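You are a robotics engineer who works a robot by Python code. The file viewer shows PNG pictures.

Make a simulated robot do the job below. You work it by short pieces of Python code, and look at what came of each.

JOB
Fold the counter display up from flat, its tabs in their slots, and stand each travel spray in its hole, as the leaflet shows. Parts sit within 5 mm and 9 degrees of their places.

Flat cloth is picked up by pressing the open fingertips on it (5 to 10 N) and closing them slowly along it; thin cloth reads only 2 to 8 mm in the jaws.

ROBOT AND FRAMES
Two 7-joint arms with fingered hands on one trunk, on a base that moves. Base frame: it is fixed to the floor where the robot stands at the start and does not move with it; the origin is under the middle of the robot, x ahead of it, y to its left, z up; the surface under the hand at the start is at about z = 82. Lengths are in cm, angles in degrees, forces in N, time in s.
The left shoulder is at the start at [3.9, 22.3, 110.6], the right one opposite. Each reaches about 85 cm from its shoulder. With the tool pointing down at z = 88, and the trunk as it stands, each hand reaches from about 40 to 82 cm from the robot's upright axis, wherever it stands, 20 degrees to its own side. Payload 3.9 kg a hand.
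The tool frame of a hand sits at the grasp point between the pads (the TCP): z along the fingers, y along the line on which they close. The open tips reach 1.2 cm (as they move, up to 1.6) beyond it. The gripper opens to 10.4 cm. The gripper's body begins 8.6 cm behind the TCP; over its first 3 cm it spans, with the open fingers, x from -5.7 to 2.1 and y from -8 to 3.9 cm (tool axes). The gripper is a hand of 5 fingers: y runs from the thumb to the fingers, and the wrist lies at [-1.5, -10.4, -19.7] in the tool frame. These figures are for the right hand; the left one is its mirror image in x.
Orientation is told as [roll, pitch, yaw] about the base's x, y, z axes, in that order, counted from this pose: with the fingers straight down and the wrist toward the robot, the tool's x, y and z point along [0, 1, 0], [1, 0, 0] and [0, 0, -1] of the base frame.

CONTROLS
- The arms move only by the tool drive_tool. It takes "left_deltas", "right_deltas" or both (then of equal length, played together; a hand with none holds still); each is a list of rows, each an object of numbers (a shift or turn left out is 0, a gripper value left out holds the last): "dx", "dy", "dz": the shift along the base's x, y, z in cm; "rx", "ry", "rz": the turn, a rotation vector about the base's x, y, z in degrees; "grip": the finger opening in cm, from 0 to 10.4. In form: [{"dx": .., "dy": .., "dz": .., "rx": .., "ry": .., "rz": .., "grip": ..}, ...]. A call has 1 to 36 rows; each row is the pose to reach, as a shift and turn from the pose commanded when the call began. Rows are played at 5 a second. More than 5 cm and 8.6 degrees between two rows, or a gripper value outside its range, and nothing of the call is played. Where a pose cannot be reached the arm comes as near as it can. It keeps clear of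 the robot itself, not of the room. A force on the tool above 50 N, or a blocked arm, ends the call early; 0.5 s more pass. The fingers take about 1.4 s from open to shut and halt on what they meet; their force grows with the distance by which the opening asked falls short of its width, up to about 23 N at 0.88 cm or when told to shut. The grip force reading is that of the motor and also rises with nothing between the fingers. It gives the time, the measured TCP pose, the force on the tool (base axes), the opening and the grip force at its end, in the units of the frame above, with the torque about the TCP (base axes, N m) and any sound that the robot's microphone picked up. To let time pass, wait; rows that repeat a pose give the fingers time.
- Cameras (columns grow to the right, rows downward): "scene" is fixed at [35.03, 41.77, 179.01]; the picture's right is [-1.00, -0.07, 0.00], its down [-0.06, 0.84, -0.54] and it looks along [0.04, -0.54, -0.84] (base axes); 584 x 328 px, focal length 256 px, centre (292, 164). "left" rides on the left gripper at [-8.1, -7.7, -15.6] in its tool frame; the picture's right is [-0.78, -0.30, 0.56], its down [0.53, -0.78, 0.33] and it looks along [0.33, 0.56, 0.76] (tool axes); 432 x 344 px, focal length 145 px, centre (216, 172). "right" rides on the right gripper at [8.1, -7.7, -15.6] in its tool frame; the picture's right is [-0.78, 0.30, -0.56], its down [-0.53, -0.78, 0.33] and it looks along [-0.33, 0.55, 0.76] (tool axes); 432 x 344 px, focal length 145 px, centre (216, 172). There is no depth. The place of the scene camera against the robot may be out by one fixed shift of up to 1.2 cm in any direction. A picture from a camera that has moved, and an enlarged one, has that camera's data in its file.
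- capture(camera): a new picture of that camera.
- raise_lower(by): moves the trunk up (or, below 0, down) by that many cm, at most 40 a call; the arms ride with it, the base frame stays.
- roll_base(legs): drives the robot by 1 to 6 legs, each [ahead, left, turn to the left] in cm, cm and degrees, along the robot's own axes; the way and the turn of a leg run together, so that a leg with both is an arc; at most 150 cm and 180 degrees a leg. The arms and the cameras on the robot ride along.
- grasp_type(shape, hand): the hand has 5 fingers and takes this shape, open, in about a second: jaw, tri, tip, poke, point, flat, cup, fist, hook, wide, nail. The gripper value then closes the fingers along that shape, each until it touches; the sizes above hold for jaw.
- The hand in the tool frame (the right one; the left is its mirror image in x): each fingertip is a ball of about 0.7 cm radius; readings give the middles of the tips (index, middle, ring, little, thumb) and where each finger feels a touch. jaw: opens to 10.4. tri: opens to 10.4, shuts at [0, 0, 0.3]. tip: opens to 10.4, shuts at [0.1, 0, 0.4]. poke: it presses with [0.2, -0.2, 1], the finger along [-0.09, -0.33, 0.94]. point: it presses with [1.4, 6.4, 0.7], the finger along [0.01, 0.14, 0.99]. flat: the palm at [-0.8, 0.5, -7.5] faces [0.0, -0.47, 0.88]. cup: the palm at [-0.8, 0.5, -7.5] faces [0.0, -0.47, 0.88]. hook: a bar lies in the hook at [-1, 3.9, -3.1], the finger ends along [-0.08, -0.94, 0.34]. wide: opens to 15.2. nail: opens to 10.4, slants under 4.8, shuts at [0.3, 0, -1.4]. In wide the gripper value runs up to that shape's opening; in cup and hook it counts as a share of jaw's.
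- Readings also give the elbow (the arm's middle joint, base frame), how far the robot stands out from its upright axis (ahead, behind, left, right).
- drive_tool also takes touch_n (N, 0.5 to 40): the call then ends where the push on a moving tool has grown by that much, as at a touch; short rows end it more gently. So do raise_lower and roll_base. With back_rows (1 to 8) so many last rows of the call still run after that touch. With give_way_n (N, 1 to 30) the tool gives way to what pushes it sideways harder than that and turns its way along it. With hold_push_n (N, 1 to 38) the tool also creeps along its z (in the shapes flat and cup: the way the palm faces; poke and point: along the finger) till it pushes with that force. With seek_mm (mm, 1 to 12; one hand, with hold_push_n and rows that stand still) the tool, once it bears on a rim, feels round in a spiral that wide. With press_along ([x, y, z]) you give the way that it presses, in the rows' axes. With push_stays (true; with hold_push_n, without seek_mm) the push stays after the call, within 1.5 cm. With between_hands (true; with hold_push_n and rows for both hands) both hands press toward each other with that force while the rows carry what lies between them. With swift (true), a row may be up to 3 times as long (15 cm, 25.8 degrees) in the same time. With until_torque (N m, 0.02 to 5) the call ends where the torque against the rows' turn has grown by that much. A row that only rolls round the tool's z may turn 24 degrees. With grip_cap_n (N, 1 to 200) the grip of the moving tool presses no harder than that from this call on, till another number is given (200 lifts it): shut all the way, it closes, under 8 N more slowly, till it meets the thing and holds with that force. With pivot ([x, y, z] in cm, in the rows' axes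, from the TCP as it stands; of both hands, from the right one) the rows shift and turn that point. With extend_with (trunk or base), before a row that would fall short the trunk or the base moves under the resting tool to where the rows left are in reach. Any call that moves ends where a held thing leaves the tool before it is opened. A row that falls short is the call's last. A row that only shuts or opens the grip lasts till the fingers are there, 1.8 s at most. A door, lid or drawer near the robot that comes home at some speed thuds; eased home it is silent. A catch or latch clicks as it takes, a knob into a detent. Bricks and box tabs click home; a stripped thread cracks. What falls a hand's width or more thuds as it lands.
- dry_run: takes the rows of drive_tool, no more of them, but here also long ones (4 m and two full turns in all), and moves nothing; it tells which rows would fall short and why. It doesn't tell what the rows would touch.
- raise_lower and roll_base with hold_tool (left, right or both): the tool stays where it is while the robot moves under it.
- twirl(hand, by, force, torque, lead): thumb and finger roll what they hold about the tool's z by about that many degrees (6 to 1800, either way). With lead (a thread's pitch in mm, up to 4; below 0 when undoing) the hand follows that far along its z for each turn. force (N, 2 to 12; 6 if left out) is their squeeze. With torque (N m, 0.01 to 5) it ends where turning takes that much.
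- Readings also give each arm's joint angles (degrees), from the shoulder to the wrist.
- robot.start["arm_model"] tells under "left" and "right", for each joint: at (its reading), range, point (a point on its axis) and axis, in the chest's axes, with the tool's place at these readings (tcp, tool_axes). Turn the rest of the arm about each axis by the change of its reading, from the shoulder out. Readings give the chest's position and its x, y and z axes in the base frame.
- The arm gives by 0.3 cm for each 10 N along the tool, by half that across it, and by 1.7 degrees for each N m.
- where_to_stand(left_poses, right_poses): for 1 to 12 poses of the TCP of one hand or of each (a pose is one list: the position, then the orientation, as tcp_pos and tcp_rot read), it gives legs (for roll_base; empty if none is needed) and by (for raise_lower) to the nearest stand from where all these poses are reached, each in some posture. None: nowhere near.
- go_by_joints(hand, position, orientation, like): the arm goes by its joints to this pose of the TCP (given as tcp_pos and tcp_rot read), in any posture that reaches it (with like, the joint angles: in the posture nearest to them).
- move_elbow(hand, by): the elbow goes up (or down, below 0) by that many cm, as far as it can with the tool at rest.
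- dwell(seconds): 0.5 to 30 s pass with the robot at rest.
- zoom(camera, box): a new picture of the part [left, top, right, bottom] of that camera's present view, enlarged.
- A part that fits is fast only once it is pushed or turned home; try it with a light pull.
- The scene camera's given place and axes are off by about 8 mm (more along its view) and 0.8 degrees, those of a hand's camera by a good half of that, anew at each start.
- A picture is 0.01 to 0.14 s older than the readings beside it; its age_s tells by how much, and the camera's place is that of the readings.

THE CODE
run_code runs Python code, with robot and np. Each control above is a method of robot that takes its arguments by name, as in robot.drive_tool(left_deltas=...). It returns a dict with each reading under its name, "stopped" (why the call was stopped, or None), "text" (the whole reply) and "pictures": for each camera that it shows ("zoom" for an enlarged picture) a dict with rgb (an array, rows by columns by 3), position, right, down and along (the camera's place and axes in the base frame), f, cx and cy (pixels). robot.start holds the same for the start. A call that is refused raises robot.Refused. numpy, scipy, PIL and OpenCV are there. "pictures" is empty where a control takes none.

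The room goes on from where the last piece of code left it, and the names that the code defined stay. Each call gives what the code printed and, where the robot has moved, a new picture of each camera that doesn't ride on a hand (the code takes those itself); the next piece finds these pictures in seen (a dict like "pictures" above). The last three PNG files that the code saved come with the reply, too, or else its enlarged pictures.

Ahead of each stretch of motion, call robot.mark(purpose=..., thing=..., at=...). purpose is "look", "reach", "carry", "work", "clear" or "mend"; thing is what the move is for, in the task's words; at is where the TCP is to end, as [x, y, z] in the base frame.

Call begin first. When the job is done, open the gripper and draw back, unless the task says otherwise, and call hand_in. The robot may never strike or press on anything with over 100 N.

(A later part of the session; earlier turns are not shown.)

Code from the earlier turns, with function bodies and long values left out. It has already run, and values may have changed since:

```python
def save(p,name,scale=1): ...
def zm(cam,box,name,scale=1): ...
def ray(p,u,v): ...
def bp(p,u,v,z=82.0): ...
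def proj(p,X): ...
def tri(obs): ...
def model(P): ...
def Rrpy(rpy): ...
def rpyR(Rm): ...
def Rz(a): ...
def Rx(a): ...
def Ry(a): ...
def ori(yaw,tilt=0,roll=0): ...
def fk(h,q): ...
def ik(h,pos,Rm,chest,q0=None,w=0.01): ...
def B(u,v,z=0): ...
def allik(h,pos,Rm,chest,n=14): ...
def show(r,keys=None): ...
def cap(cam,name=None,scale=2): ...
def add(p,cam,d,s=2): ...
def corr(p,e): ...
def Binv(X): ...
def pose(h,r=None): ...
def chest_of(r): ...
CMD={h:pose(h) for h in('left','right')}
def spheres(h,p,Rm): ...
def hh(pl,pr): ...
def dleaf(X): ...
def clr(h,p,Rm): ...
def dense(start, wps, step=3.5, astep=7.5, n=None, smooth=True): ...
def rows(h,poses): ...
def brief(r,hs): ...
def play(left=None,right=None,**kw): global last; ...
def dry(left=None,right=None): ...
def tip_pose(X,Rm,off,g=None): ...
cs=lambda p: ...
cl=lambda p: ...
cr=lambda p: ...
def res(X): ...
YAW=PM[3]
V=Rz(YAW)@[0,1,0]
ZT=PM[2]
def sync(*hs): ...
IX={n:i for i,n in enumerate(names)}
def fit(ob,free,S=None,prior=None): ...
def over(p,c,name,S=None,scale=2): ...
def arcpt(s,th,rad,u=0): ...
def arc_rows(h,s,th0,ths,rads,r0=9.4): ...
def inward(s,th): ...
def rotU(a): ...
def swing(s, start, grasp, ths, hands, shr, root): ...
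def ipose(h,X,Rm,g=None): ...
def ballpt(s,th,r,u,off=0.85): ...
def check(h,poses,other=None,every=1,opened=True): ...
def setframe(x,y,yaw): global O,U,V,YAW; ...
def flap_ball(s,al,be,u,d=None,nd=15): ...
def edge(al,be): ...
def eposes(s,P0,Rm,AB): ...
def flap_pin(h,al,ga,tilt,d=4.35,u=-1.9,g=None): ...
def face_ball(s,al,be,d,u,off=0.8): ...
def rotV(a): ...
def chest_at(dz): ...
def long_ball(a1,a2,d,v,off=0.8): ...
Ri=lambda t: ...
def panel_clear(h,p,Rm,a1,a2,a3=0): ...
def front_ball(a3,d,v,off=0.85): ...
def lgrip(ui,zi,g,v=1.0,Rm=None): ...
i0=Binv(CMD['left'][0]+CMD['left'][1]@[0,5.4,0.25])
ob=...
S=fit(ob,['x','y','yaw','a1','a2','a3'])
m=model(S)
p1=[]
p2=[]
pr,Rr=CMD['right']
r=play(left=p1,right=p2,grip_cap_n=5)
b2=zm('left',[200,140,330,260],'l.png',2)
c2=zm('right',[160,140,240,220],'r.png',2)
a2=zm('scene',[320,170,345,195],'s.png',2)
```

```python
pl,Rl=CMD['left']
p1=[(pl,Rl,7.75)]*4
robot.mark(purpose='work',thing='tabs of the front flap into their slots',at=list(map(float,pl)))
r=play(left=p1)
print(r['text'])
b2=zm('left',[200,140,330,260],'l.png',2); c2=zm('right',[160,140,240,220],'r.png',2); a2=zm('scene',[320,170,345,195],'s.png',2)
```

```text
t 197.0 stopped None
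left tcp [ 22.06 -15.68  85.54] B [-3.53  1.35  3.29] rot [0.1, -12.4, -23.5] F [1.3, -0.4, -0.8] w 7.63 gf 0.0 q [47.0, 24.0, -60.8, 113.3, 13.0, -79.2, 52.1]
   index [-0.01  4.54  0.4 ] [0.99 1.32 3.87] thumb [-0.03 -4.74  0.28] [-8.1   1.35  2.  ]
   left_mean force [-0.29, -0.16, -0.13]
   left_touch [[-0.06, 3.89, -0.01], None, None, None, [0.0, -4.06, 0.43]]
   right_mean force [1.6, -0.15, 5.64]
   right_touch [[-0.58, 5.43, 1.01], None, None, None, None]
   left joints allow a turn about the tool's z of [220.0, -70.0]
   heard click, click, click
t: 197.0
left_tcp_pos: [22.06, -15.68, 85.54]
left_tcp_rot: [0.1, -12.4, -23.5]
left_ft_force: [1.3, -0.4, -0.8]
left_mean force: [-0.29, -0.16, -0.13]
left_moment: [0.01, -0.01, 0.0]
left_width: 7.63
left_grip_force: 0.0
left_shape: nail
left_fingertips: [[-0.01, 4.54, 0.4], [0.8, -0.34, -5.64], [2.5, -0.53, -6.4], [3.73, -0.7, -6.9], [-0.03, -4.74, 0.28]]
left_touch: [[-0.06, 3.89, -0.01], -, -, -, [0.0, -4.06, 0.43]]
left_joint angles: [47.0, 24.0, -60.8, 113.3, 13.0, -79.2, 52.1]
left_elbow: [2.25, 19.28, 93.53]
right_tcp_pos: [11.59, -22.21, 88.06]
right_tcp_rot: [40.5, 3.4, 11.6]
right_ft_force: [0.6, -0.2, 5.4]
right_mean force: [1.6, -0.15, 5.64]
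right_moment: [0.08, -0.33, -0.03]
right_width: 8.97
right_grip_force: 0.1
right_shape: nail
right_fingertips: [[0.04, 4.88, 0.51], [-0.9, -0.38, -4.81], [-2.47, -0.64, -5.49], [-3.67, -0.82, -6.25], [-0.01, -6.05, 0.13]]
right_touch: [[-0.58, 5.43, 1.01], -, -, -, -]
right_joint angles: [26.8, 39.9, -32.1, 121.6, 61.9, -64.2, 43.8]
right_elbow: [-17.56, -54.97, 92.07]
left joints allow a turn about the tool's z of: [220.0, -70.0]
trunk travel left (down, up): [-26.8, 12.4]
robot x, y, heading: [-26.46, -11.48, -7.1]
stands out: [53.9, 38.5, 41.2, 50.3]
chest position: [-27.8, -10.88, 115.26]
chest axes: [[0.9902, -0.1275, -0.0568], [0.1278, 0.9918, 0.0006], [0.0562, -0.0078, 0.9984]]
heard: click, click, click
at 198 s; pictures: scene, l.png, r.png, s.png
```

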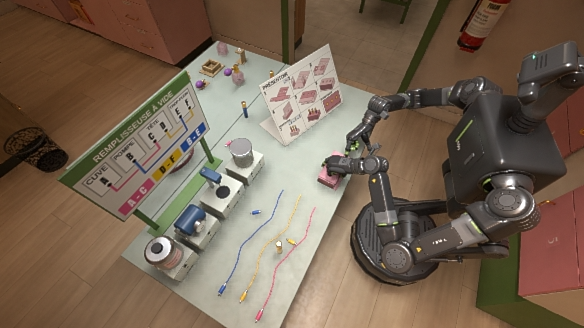

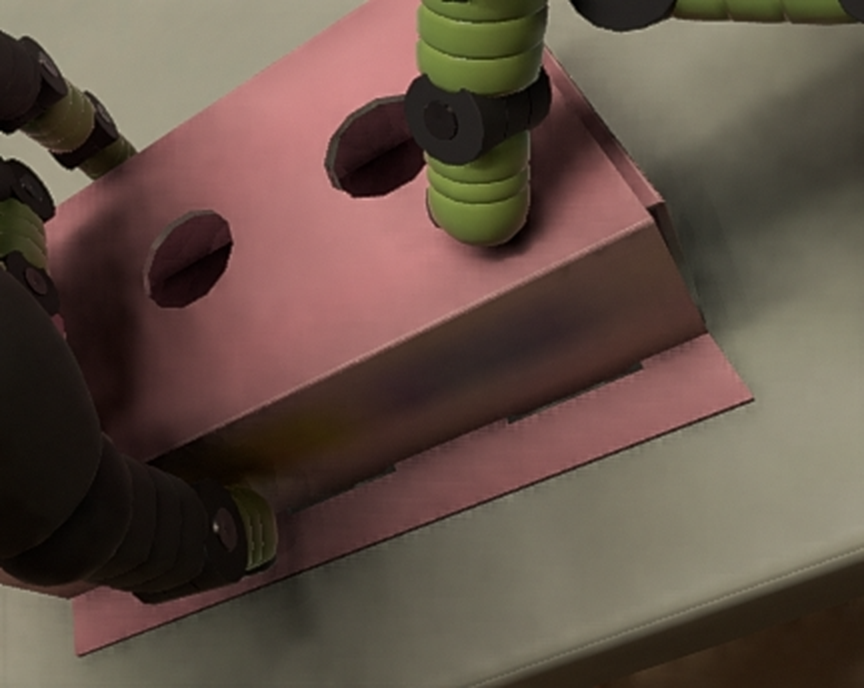

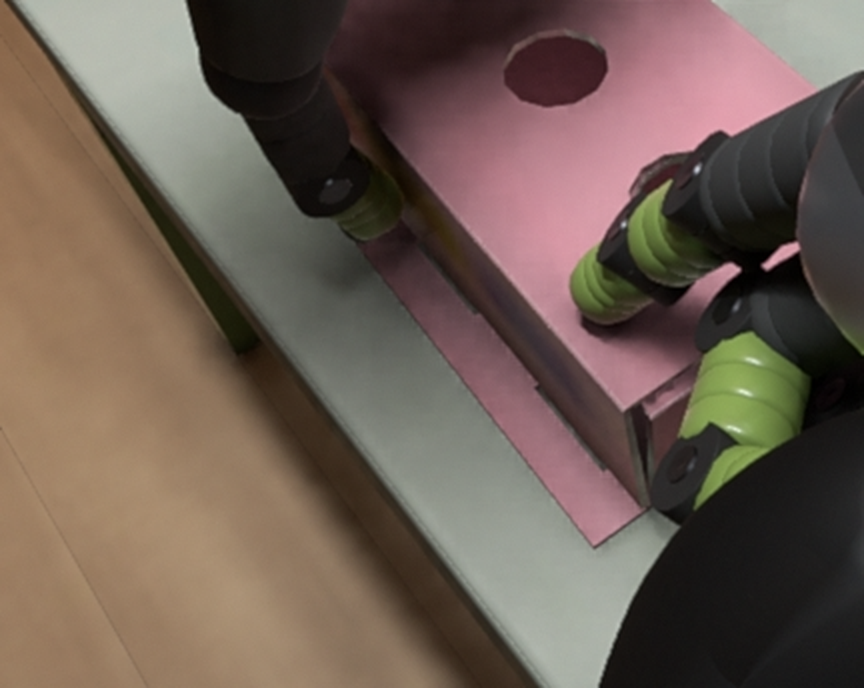

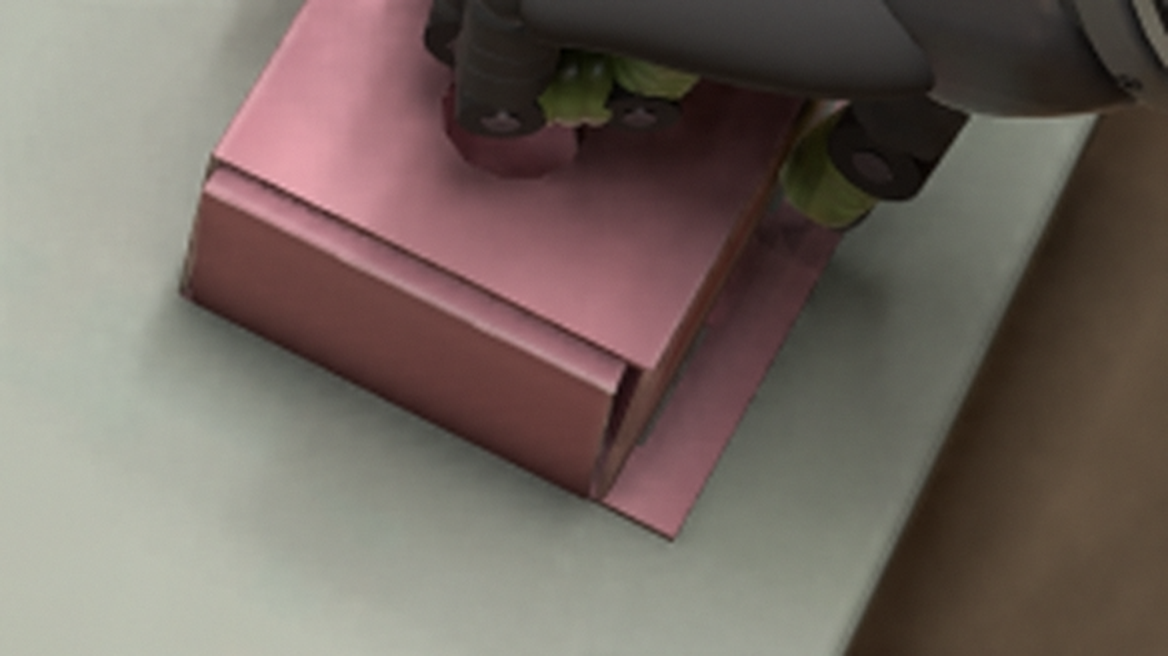

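```python
from PIL import Image, ImageDraw
p0=robot.start['pictures']['scene']
im=Image.fromarray(p0['rgb']); box=(270,120,390,220); sc=8
im=im.crop(box).resize(((box[2]-box[0])*sc,(box[3]-box[1])*sc),Image.BICUBIC); d=ImageDraw.Draw(im)
ob=[(c2,2,dict(tfR=(624,411),FR=(595,547),hM=(555,68)),2),
    (b2,1,dict(eR=(708,334),tfR=(652,219),FR=(754,400),FL=(78,657),hM=(189,258),Rcf=(665,203)),2),
    (a2,0,dict(btL=(214,155),tfL=(650,370),FL=(674,540),BL=(184,292),Lcf=(617,392),Lcb=(207,190)),2)]
S=fit(ob,['x','y','yaw','a1','a2','a3','aL1','aR1'])
m=model(S)
pts=[(np.array(proj(cs(p0),m[k]))-box[:2])*sc for k in ['BL','BR','FR','FL','BL']]
d.line([tuple(x) for x in pts],fill='red',width=2); im.save('st.png')
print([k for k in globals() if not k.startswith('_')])
```

```text
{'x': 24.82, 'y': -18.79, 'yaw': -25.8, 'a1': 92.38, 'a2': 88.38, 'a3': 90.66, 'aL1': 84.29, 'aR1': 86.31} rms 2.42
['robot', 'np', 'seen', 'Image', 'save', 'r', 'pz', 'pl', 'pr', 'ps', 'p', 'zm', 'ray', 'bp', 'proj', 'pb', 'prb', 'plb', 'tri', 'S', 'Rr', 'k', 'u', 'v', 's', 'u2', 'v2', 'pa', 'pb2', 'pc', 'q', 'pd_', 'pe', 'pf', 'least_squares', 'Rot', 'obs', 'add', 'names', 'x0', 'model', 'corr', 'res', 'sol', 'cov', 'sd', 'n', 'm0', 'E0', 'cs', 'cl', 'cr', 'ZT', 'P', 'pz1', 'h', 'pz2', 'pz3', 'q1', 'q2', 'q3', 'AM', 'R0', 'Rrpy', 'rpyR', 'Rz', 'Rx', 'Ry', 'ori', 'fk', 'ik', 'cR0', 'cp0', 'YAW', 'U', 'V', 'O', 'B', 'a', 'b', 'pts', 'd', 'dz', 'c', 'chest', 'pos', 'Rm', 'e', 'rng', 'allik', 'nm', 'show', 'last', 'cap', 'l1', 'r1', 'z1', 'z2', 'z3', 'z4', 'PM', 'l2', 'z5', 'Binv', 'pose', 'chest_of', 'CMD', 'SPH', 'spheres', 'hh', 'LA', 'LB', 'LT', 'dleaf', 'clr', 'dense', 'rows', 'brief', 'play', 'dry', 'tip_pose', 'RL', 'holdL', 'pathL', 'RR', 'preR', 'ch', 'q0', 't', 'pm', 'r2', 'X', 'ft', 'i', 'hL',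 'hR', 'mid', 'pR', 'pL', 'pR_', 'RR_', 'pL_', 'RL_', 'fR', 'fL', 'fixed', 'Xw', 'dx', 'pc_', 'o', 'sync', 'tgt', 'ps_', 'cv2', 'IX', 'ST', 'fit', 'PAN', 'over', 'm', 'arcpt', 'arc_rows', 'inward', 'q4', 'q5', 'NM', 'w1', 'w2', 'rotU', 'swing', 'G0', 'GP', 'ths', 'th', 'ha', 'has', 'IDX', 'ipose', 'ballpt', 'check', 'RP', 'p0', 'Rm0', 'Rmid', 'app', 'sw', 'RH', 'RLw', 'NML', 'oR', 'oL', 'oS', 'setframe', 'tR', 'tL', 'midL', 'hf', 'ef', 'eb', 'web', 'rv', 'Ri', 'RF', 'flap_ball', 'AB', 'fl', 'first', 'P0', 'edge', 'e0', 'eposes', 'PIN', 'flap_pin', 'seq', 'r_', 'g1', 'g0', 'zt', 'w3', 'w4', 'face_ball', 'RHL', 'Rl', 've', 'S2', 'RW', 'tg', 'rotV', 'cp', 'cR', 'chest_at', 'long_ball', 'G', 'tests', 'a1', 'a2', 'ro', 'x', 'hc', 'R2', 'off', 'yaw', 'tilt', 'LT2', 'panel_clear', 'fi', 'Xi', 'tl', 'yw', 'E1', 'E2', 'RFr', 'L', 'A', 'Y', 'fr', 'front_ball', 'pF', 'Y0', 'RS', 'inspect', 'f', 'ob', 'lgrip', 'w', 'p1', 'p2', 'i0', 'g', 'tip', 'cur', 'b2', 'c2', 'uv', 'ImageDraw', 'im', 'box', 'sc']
at 198 s; pictures: st.png
```

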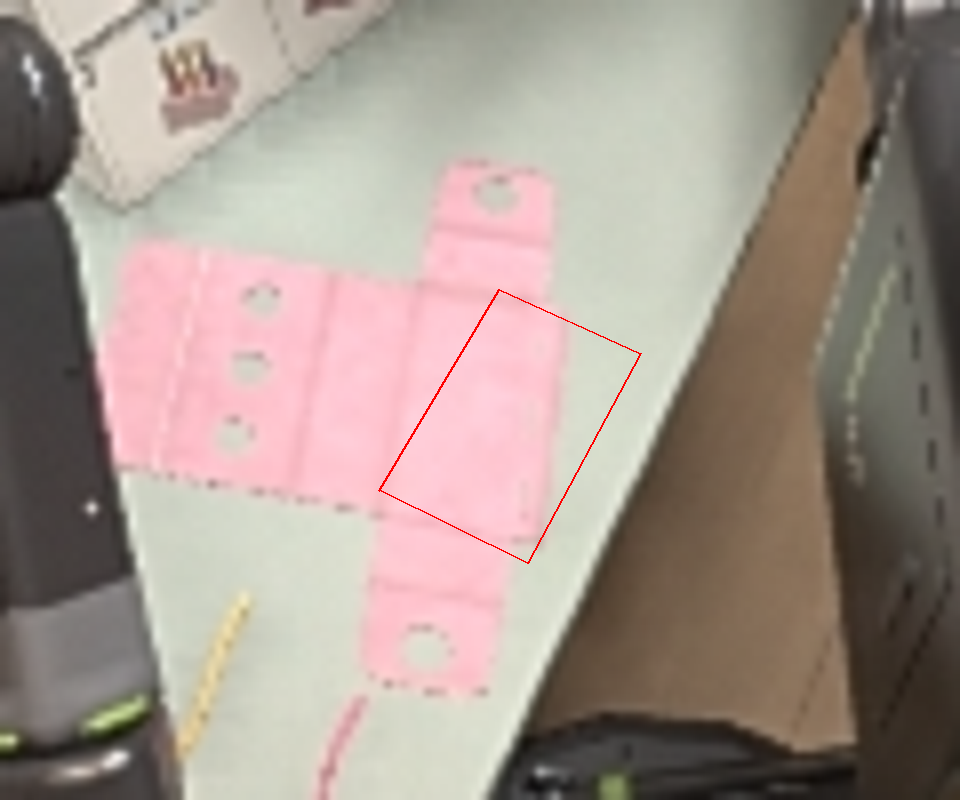

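```python
ST=S; setframe(24.82,-18.79,-25.8)
ys=zm('scene',[262,230,302,264],'s.png',2)
rr=robot.capture(camera='right')['pictures']['right']
uv=proj(cr(rr),np.array([41.2,19.2,87])); print(uv)
yr=zm('right',[int(uv[0]-36),int(uv[1]-30),int(uv[0]+36),int(uv[1]+30)],'r.png',2)
bs=zm('scene',[222,62,300,124],'b.png',2)
```

```text
[147.37  75.44]
at 200 s; pictures: s.png, r.png, b.png
```

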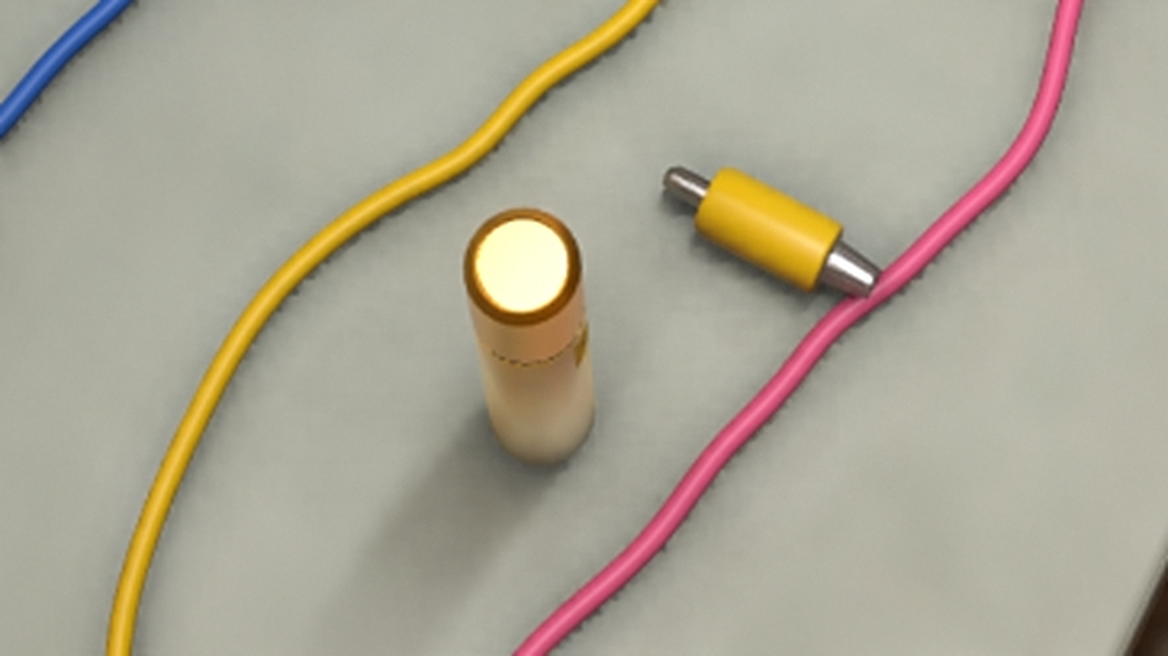

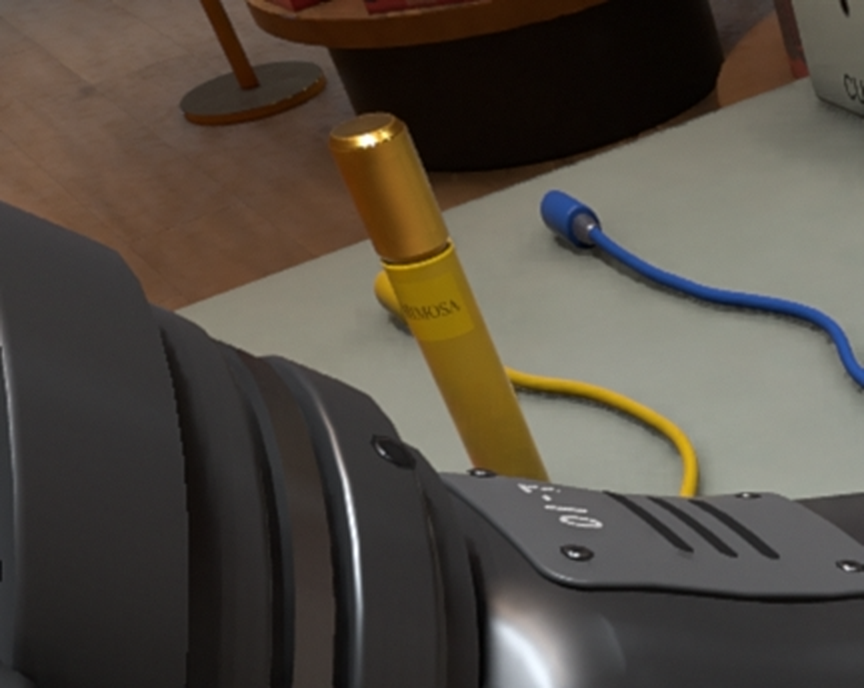

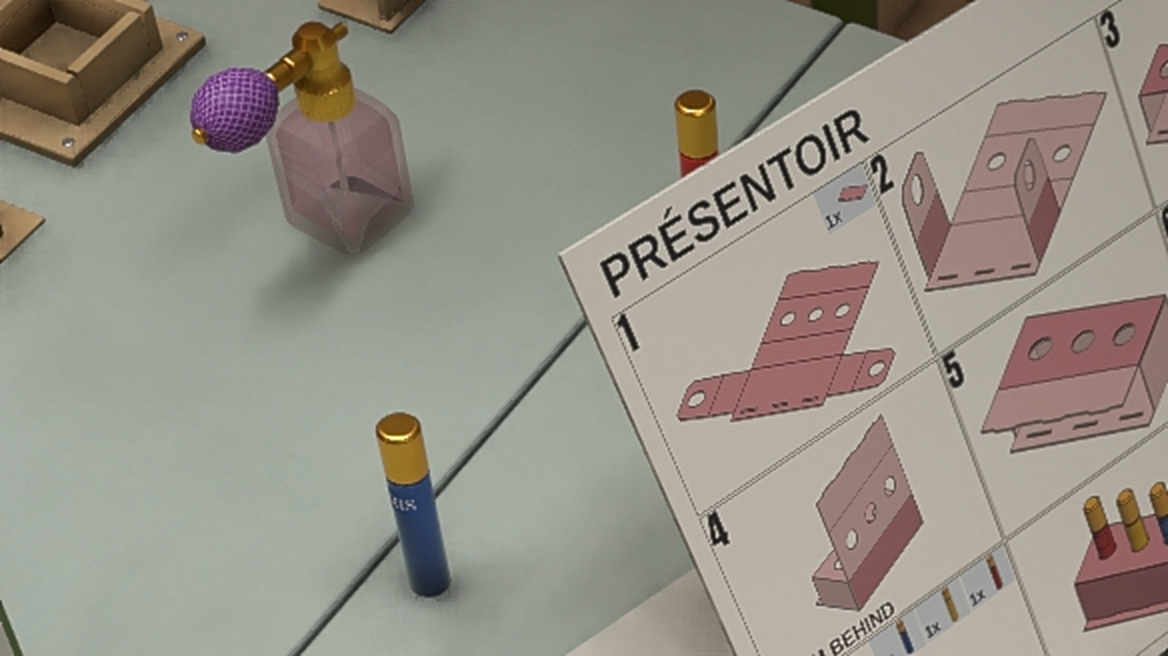

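```python
TZ=82.1
yb=bp(cs(ys),541/2,410/2,TZ+0.1); yt=tri([(cs(ys),523/2,263/2),(cr(yr),365/2,128/2)]); print('yellow base',yb,'top',yt)
for H in (9.6,9.8,10,10.2): print(H,bp(cs(ys),523/2,263/2,TZ+H), bp(cs(bs),399/2,427/2,TZ+H), bp(cs(bs),695/2,101/2,TZ+H))
print('blue base',bp(cs(bs),430/2,582/2,TZ+0.1))
print('dia',np.linalg.norm(bp(cs(ys),463/2,268/2,91.8)-bp(cs(ys),583/2,268/2,91.8)),np.linalg.norm(bp(cs(ys),487/2,410/2,82.2)-bp(cs(ys),596/2,410/2,82.2)))
a=zm('scene',[300,98,330,128],'s.png',2)
ll=cap('left','l0.png')
b=zm('right',[340,100,432,210],'r.png',2)
```

```text
yellow base [41.12 17.93 82.2 ] top (array([41.04, 18.  , 92.32]), [np.float64(0.032262162429566775), np.float64(0.032262162429569786)])
9.6 [41.06 17.85 91.7 ] [ 64.44 -46.87  91.7 ] [ 53.89 -70.34  91.7 ]
9.8 [41.04 17.9  91.9 ] [ 64.37 -46.66  91.9 ] [ 53.85 -70.08  91.9 ]
10 [41.03 17.96 92.1 ] [ 64.3  -46.45  92.1 ] [ 53.8  -69.82  92.1 ]
10.2 [41.01 18.01 92.3 ] [ 64.23 -46.25  92.3 ] [ 53.76 -69.56  92.3 ]
blue base [ 64.41 -46.46  82.2 ]
dia 2.063175193620183 2.0520595741392085
at 203 s; pictures: s.png, l0.png, r.png
```

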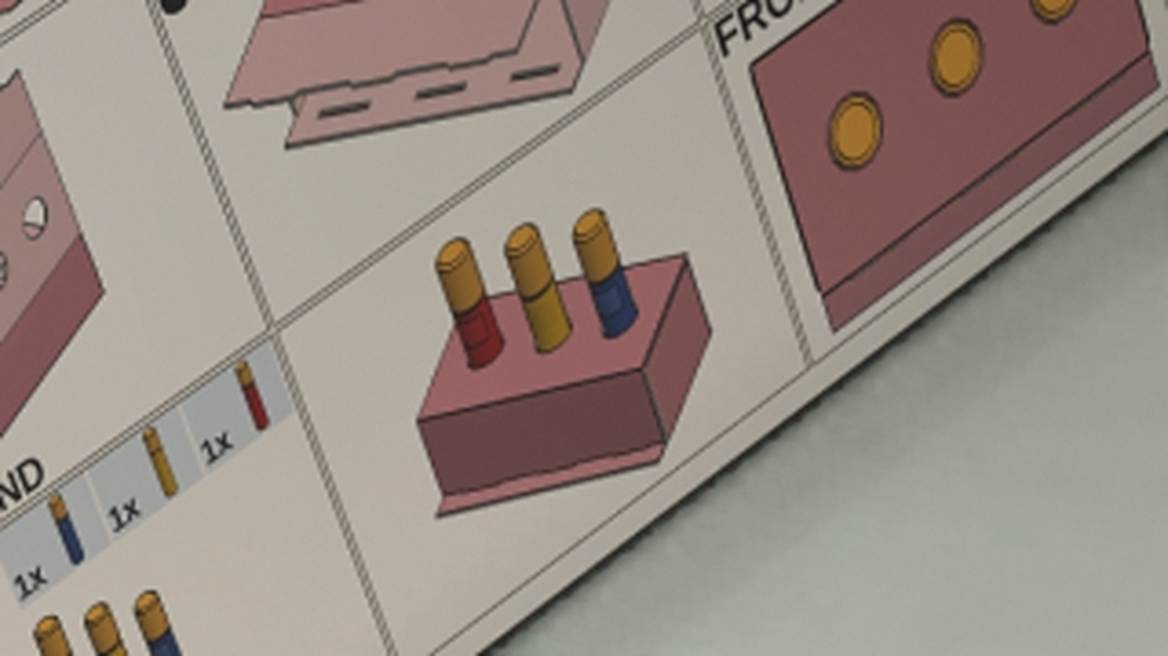

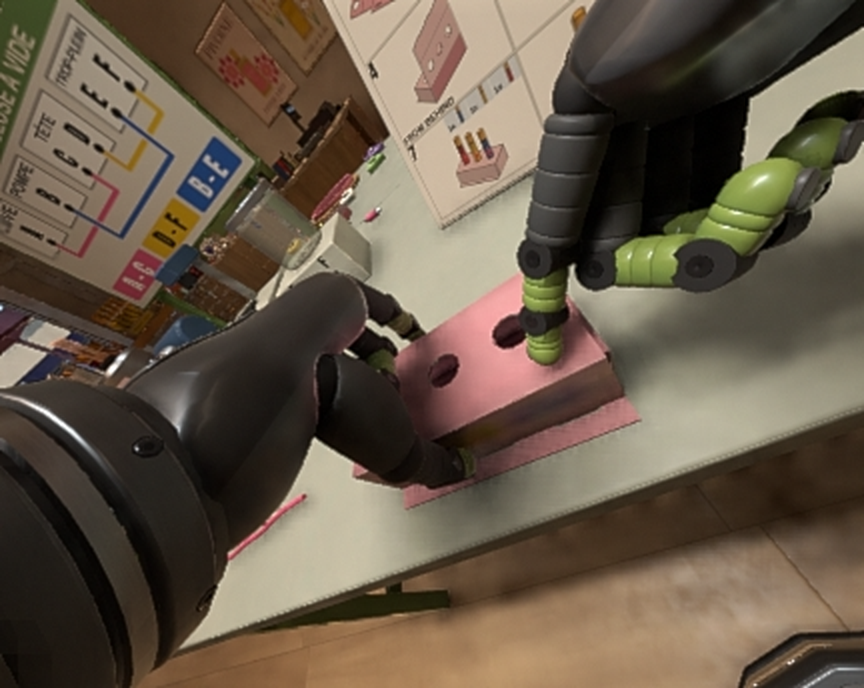

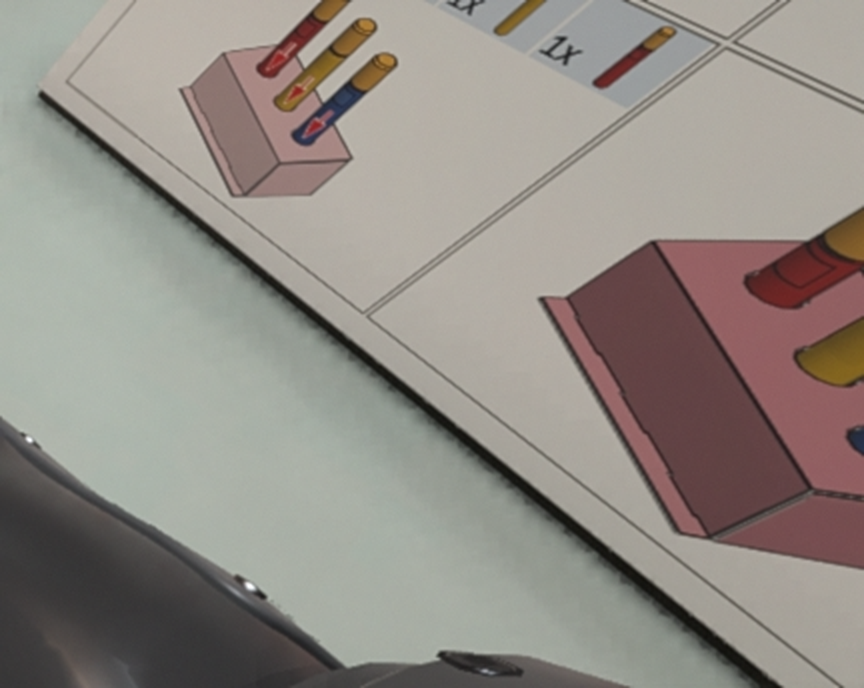

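```python
sync('right')
pl,Rl=CMD['left']; pr,Rr=CMD['right']
C0=B(-4.3,0,0); C1=np.array([24.8,-18.3,ZT]); dyaw=9.0
def moved(s):
    Rm=Rz(dyaw*s); return (C0+(C1-C0)*s+Rm@(pl-C0),Rm@Rl)
p1=[(pl,Rl,7.75)]*2+[(pl,Rl,7.0)]*4+[(*moved(s),7.0) for s in (0.08,0.25,0.47,0.7,0.88,0.97,1.0)]
RV=Rrpy([30,2,5])
p2=[(pr+np.array([0,0,0.8]),Rr,None),(pr+np.array([0,0,2.0]),Rr,None)]
p2+=dense((pr+np.array([0,0,2.0]),Rr,None),[(np.array([13.5,-31.5,94.0]),RV,None)],n=len(p1)-2)
check('right',p2,other=p1,every=4); dry(left=p1,right=p2)
robot.mark(purpose='carry',thing='counter display, back from the table edge',at=list(map(float,p1[-1][0])))
r=play(left=p1,right=p2,grip_cap_n=3)
b=cap('left','l.png'); c=cap('right','r.png')
```

```text
0 idx [-5.9 -5.2  6.1] thumb [-15.2 -12.3   6.8] hh 5.4 (11, 10) leaf 21.7 tab 5.7 q [ 45.  53. -56. 122.  67. -48.  54.] 0.0
4 idx [-4.4 -7.1  8.3] thumb [-13.9 -14.    8.9] hh 6.0 (11, 9) leaf 21.5 tab 8.1 q [ 50.  57. -56. 124.  69. -50.  55.] 0.0
8 idx [ -1.8 -10.5  10. ] thumb [-11.7 -16.9  10.5] hh 6.6 (11, 9) leaf 20.1 tab 10.1 q [ 54.  62. -57. 124.  71. -51.  55.] 0.0
12 idx [  0.3 -13.3  11.4] thumb [ -9.8 -19.3  11.8] hh 7.2 (11, 9) leaf 18.7 tab 11.8 q [ 58.  65. -58. 124.  73. -53.  53.] 0.0
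every row is in reach
left fingertips at the last pose, as now bent (base frame): [[30.0, -18.0, 86.1], [24.4, -15.7, 91.0], [24.5, -13.9, 91.7], [24.5, -12.7, 92.1], [21.4, -15.7, 84.2]]
right fingertips at the last pose, as now bent (base frame): [[18.4, -31.0, 93.2], [13.6, -34.8, 97.6], [13.4, -36.6, 97.4], [13.5, -37.9, 97.5], [7.6, -32.1, 94.0]]
t 208.8 stopped None
left tcp [ 25.76 -16.9   85.43] B [0.02 2.11 3.18] rot [0.0, -12.2, -14.3] F [-0.8, -0.2, -0.5] w 7.3 gf 3.0 q [49.6, 17.7, -60.5, 104.3, 8.7, -82.8, 57.0]
   index [-0.12  4.53  0.41] [4.47 2.89 3.74] thumb [ 0.08 -4.47  0.13] [-4.25  1.32  2.11]
right tcp [ 13.66 -31.71  93.85] B [ -4.42 -16.49  11.6 ] rot [30.0, 2.7, 4.7] F [-0.2, -1.1, 0.2] w 9.58 gf 0.1 q [34.4, 50.5, -24.9, 123.8, 66.7, -73.5, 46.0]
   index [-0.04  5.72  0.34] [  0.42 -13.48  11.02] thumb [-0.01 -6.05  0.13] [ -9.66 -19.51  11.77]
   left_touch [[-0.14, 4.01, 0.04], None, None, None, [-0.11, -3.9, 0.31]]
   left joints allow a turn about the tool's z of [220.0, -60.0]
   right joints allow a turn about the tool's z of [130.0, -200.0]
at 209 s; pictures: scene, l.png, r.png
```

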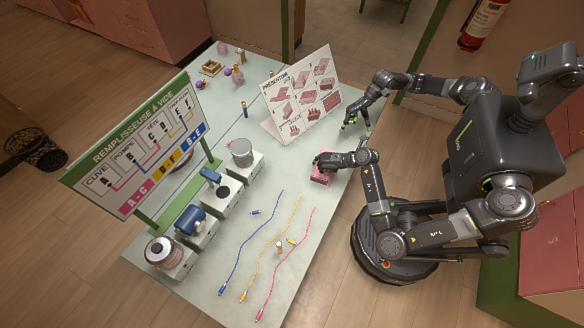

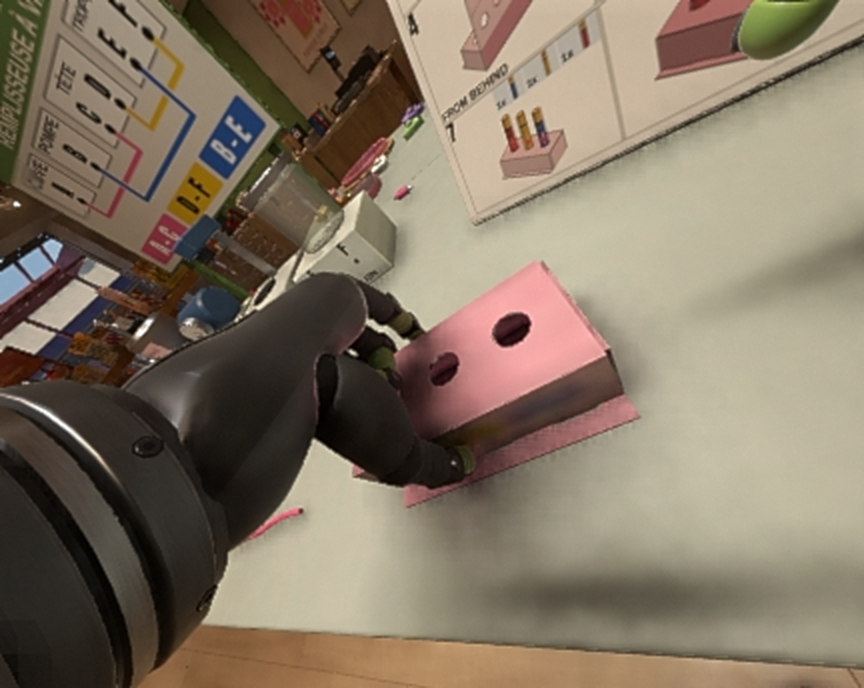

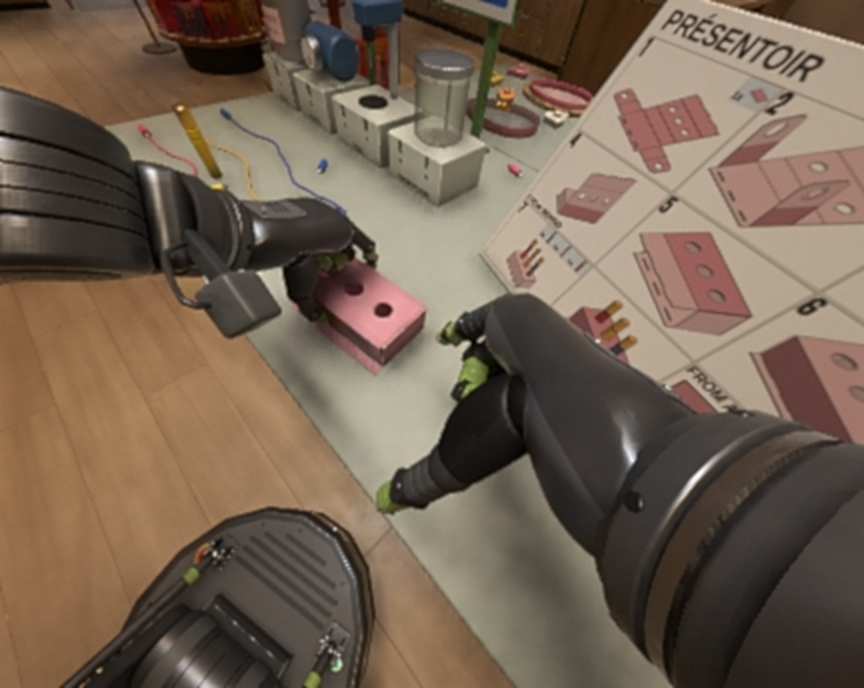

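```python
b=zm('left',[235,125,325,215],'l.png',2); c=zm('right',[165,135,220,190],'r.png',2); a=zm('scene',[305,160,340,192],'s.png',2)
```

```text
at 212 s; pictures: l.png, r.png, s.png
```

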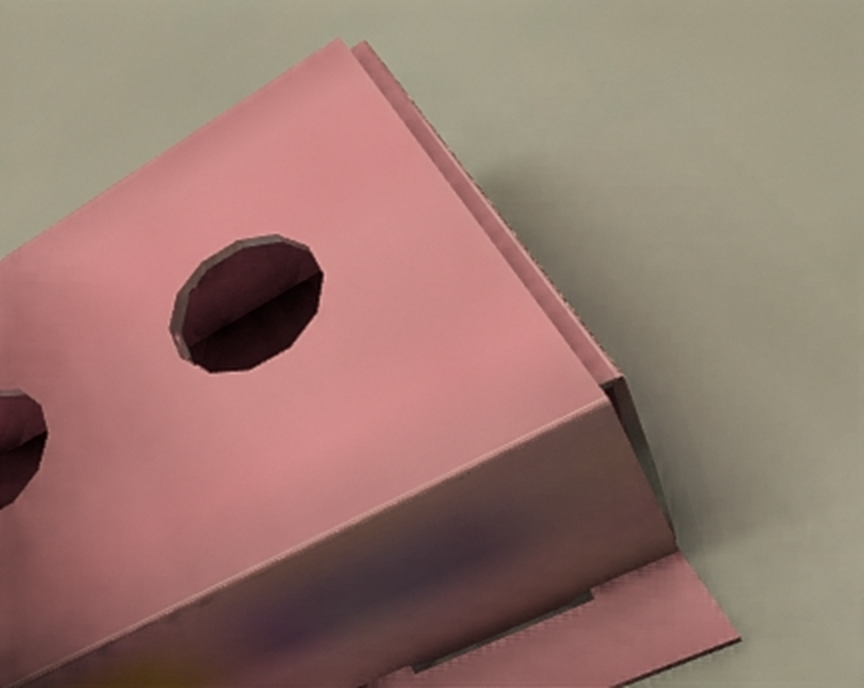

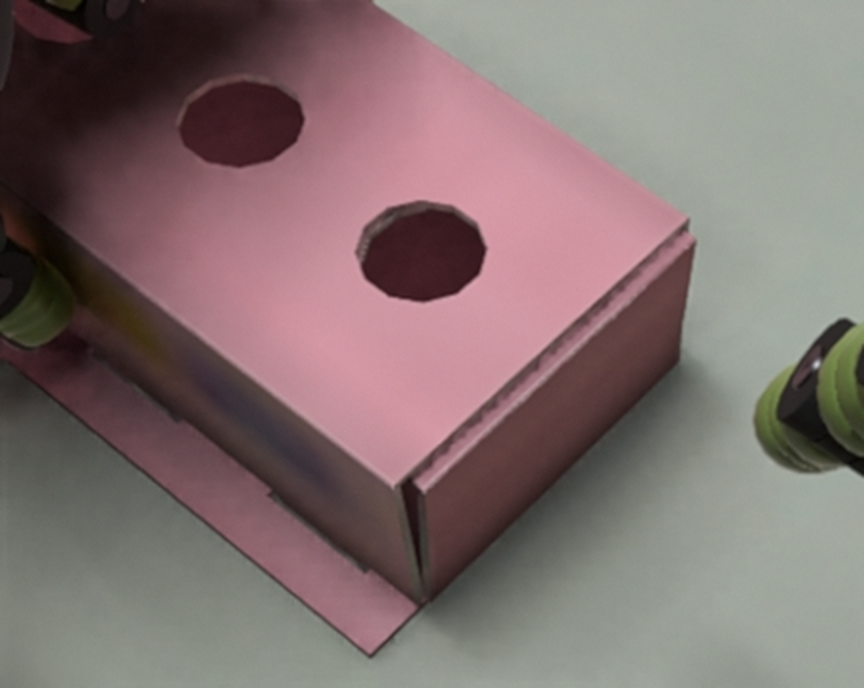

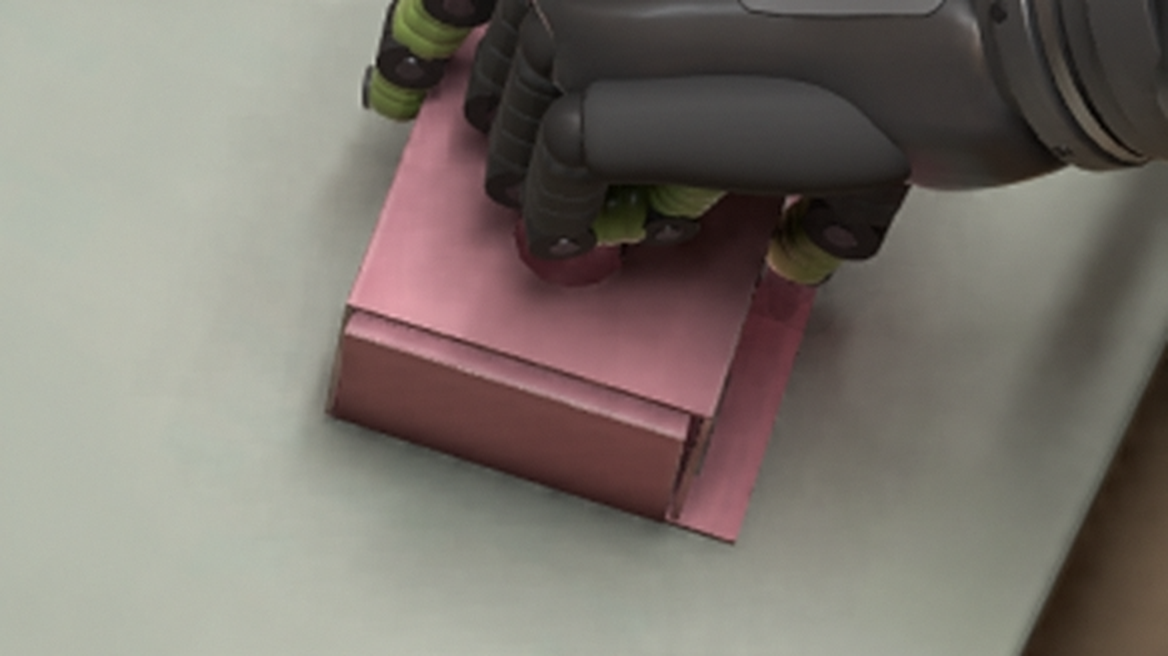

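```python
ob=[(c,2,dict(tfR=(398,484),FR=(371,656),hM=(240,120),hR=(421,250),btR=(689,219),BR=(680,358),Rcf=(424,491),Rcb=(696,241),Rrf=(427,601)),2),
    (b,1,dict(eR=(678,548),tfR=(607,398),FR=(741,640),hR=(246,304),Rcf=(623,378),btR=(339,38),Rcb=(364,41)),2),
    (a,0,dict(btL=(348,304),tfL=(712,417),FL=(735,543),BL=(327,412),Lcf=(686,440),Lcb=(348,332),Lrf=(666,519)),2)]
S=ST.copy(); S[IX['x']]=28.9; S[IX['y']]=-19.5; S[IX['yaw']]=-16.8
S=fit(ob,['x','y','yaw','a1','a2','a3','aL1','aR1'],S=S)
ST=S; setframe(*S[[IX['x'],IX['y'],IX['yaw']]])
pl,Rl=CMD['left']; pr,Rr=CMD['right']
print(Binv(pl),Binv(pr))
RWL=ori(YAW-25,3,-10); RWR=ori(YAW+25,3,12)
wl=[(pl+V*0.5,Rl,10.4),(pl+V*7.6+np.array([0,0,0.5]),Rl,10.4),ipose('left',B(-1.2,10.6,4.0),ori(YAW-14,6,-6),10.4),ipose('left',B(-3.6,9.6,3.6),RWL,10.4)]
p1=[(pl,Rl,10.4)]*3+dense((pl,Rl,10.4),wl[1:],step=2.5,astep=6)
p2=dense((pr,Rr,None),[ipose('right',B(-2.8,-10.8,5.5),ori(YAW+24,2,17)),ipose('right',B(-3.6,-9.6,3.6),RWR)],n=len(p1))
check('left',p1,other=p2,every=2); check('right',p2,other=p1,every=3); dry(left=p1,right=p2)
e1=ipose('left',B(-3.6,7.8,3.6),RWL); e2=ipose('right',B(-3.6,-7.8,3.6),RWR); print(hh(e1[:2],e2[:2]))
```

```text
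{'x': 28.99, 'y': -19.56, 'yaw': -16.35, 'a1': 90.79, 'a2': 91.96, 'a3': 88.56, 'aL1': 83.92, 'aR1': 86.13} rms 2.13
[-3.96  1.45  3.19] [-11.5  -15.82  11.75]
0 idx [1.8 1.6 4.2] thumb [-9.7  1.2  1.7] hh 7.1 (11, 9) leaf 19.5 tab 4.9 q [ 65.  22. -79. 104.  17. -79.  73.] 0.0
2 idx [1.8 1.6 4.2] thumb [-9.7  1.2  1.7] hh 7.0 (11, 9) leaf 19.5 tab 4.9 q [ 65.  22. -79. 104.  17. -79.  73.] 0.0
4 idx [1.8 4.7 4.4] thumb [-9.7  4.3  1.9] hh 9.6 (11, 11) leaf 20.9 tab 5.1 q [ 64.  27. -77. 106.  18. -77.  71.] 0.0
6 idx [1.7 9.3 4.7] thumb [-9.8  9.   2.2] hh 11.4 (11, 11) leaf 23.6 tab 5.5 q [ 62.  34. -73. 108.  21. -73.  66.] 0.0
8 idx [-0.1 10.1  4.2] thumb [-11.6  11.8   2.6] hh 13.5 (11, 11) leaf 25.7 tab 5.6 q [ 60.  41. -69. 109.  35. -63.  52.] 0.0
10 idx [-2.1 10.2  3.8] thumb [-13.3  13.8   2.9] hh 15.5 (11, 11) leaf 27.3 tab 5.4 q [ 59.  46. -65. 108.  51. -56.  35.] 0.0
12 idx [-3.6  9.6  3.6] thumb [-14.3  14.5   3. ] hh 16.3 (11, 11) leaf 28.1 tab 5.2 q [ 58.  47. -64. 106.  62. -55.  24.] 0.0
0 idx [ -5.9 -13.5  11.1] thumb [-16.9 -17.8  11.4] hh 7.1 (11, 9) leaf 18.5 tab 11.6 q [ 58.  65. -58. 124.  71. -53.  54.] 0.0
3 idx [ -4.9 -12.6   9.2] thumb [-15.8 -17.    9.3] hh 8.0 (11, 9) leaf 17.3 tab 9.9 q [ 58.  61. -61. 122.  64. -55.  55.] 0.0
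6 idx [ -3.7 -11.6   7.2] thumb [-14.6 -16.2   7. ] hh 11.4 (11, 11) leaf 16.0 tab 8.2 q [ 58.  57. -63. 121.  57. -56.  55.] 0.0
9 idx [ -2.9 -10.6   5.2] thumb [-13.8 -15.3   4.7] hh 14.9 (11, 11) leaf 15.1 tab 6.4 q [ 57.  54. -65. 119.  50. -58.  55.] 0.0
12 idx [-3.6 -9.6  3.6] thumb [-14.3 -14.5   3. ] hh 16.3 (11, 11) leaf 15.5 tab 5.1 q [ 56.  51. -67. 120.  42. -61.  57.] 0.0
every row is in reach
left fingertips at the last pose, as now bent (base frame): [[27.3, -8.2, 85.6], [24.6, -3.5, 90.9], [25.6, -2.0, 91.3], [26.3, -1.0, 91.6], [20.6, -2.4, 85.3]]
right fingertips at the last pose, as now bent (base frame): [[22.8, -27.9, 85.5], [16.8, -30.7, 90.1], [16.7, -32.4, 90.4], [16.7, -33.6, 90.9], [11.2, -29.5, 85.2]]
(np.float64(12.7), 11, 11)
at 214 s; pictures: scene
```

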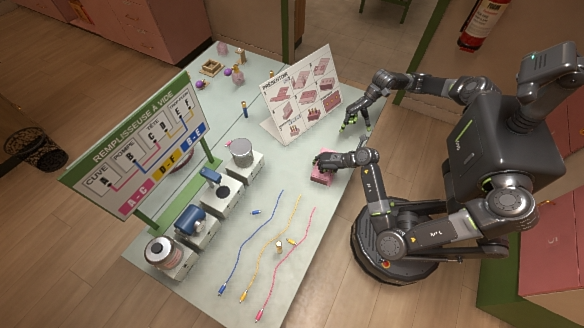

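```python
up=np.array([0,0,1.0])
p1=[(pl,Rl,9.6),(pl,Rl,9.6),(pl+up*0.4,Rl,10.0)]+dense((pl+up*0.4,Rl,10.4),[(pl+V*1.5+up*0.9,Rl,10.4),(pl+V*7.6+up*0.9,Rl,10.4)]+wl[2:],step=2.5,astep=6)
p2=dense((pr,Rr,None),[ipose('right',B(-2.8,-10.8,5.5),ori(YAW+24,2,17)),ipose('right',B(-3.6,-9.6,3.6),RWR)],n=len(p1))
robot.mark(purpose='reach',thing='side walls of the counter display',at=list(map(float,p1[-1][0])))
r=play(left=p1,right=p2)
b=zm('left',[170,110,330,260],'l.png',2); c=zm('right',[120,110,260,230],'r.png',2); a=zm('scene',[295,135,360,200],'s.png',2)
```

```text
t 217.6 stopped None
left tcp [23.97 -5.09 85.99] B [-8.89 12.47  3.74] rot [-9.9, -3.0, -40.7] F [-0.4, -0.5, -0.5] w 9.8 gf 0.1 q [49.8, 43.8, -51.6, 106.4, 59.6, -61.4, 19.2]
   index [-0.02  5.9   0.13] [-3.54 10.    3.92] thumb [ 0.01 -5.95  0.15] [-14.31  14.91   3.28]
right tcp [ 17.24 -28.72  85.55] B [ -8.7  -12.09   3.3 ] rot [11.6, -2.5, 7.8] F [0.3, 0.8, 0.8] w 9.58 gf 0.1 q [36.3, 40.1, -41.0, 119.8, 38.6, -74.1, 42.0]
   index [-0.04  5.72  0.34] [-3.48 -9.72  3.21] thumb [-0.01 -6.05  0.13] [-14.21 -14.55   2.91]
   left joints allow a turn about the tool's z of [180.0, -150.0]
   right joints allow a turn about the tool's z of [120.0, -210.0]
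at 218 s; pictures: scene, l.png, r.png, s.png
```

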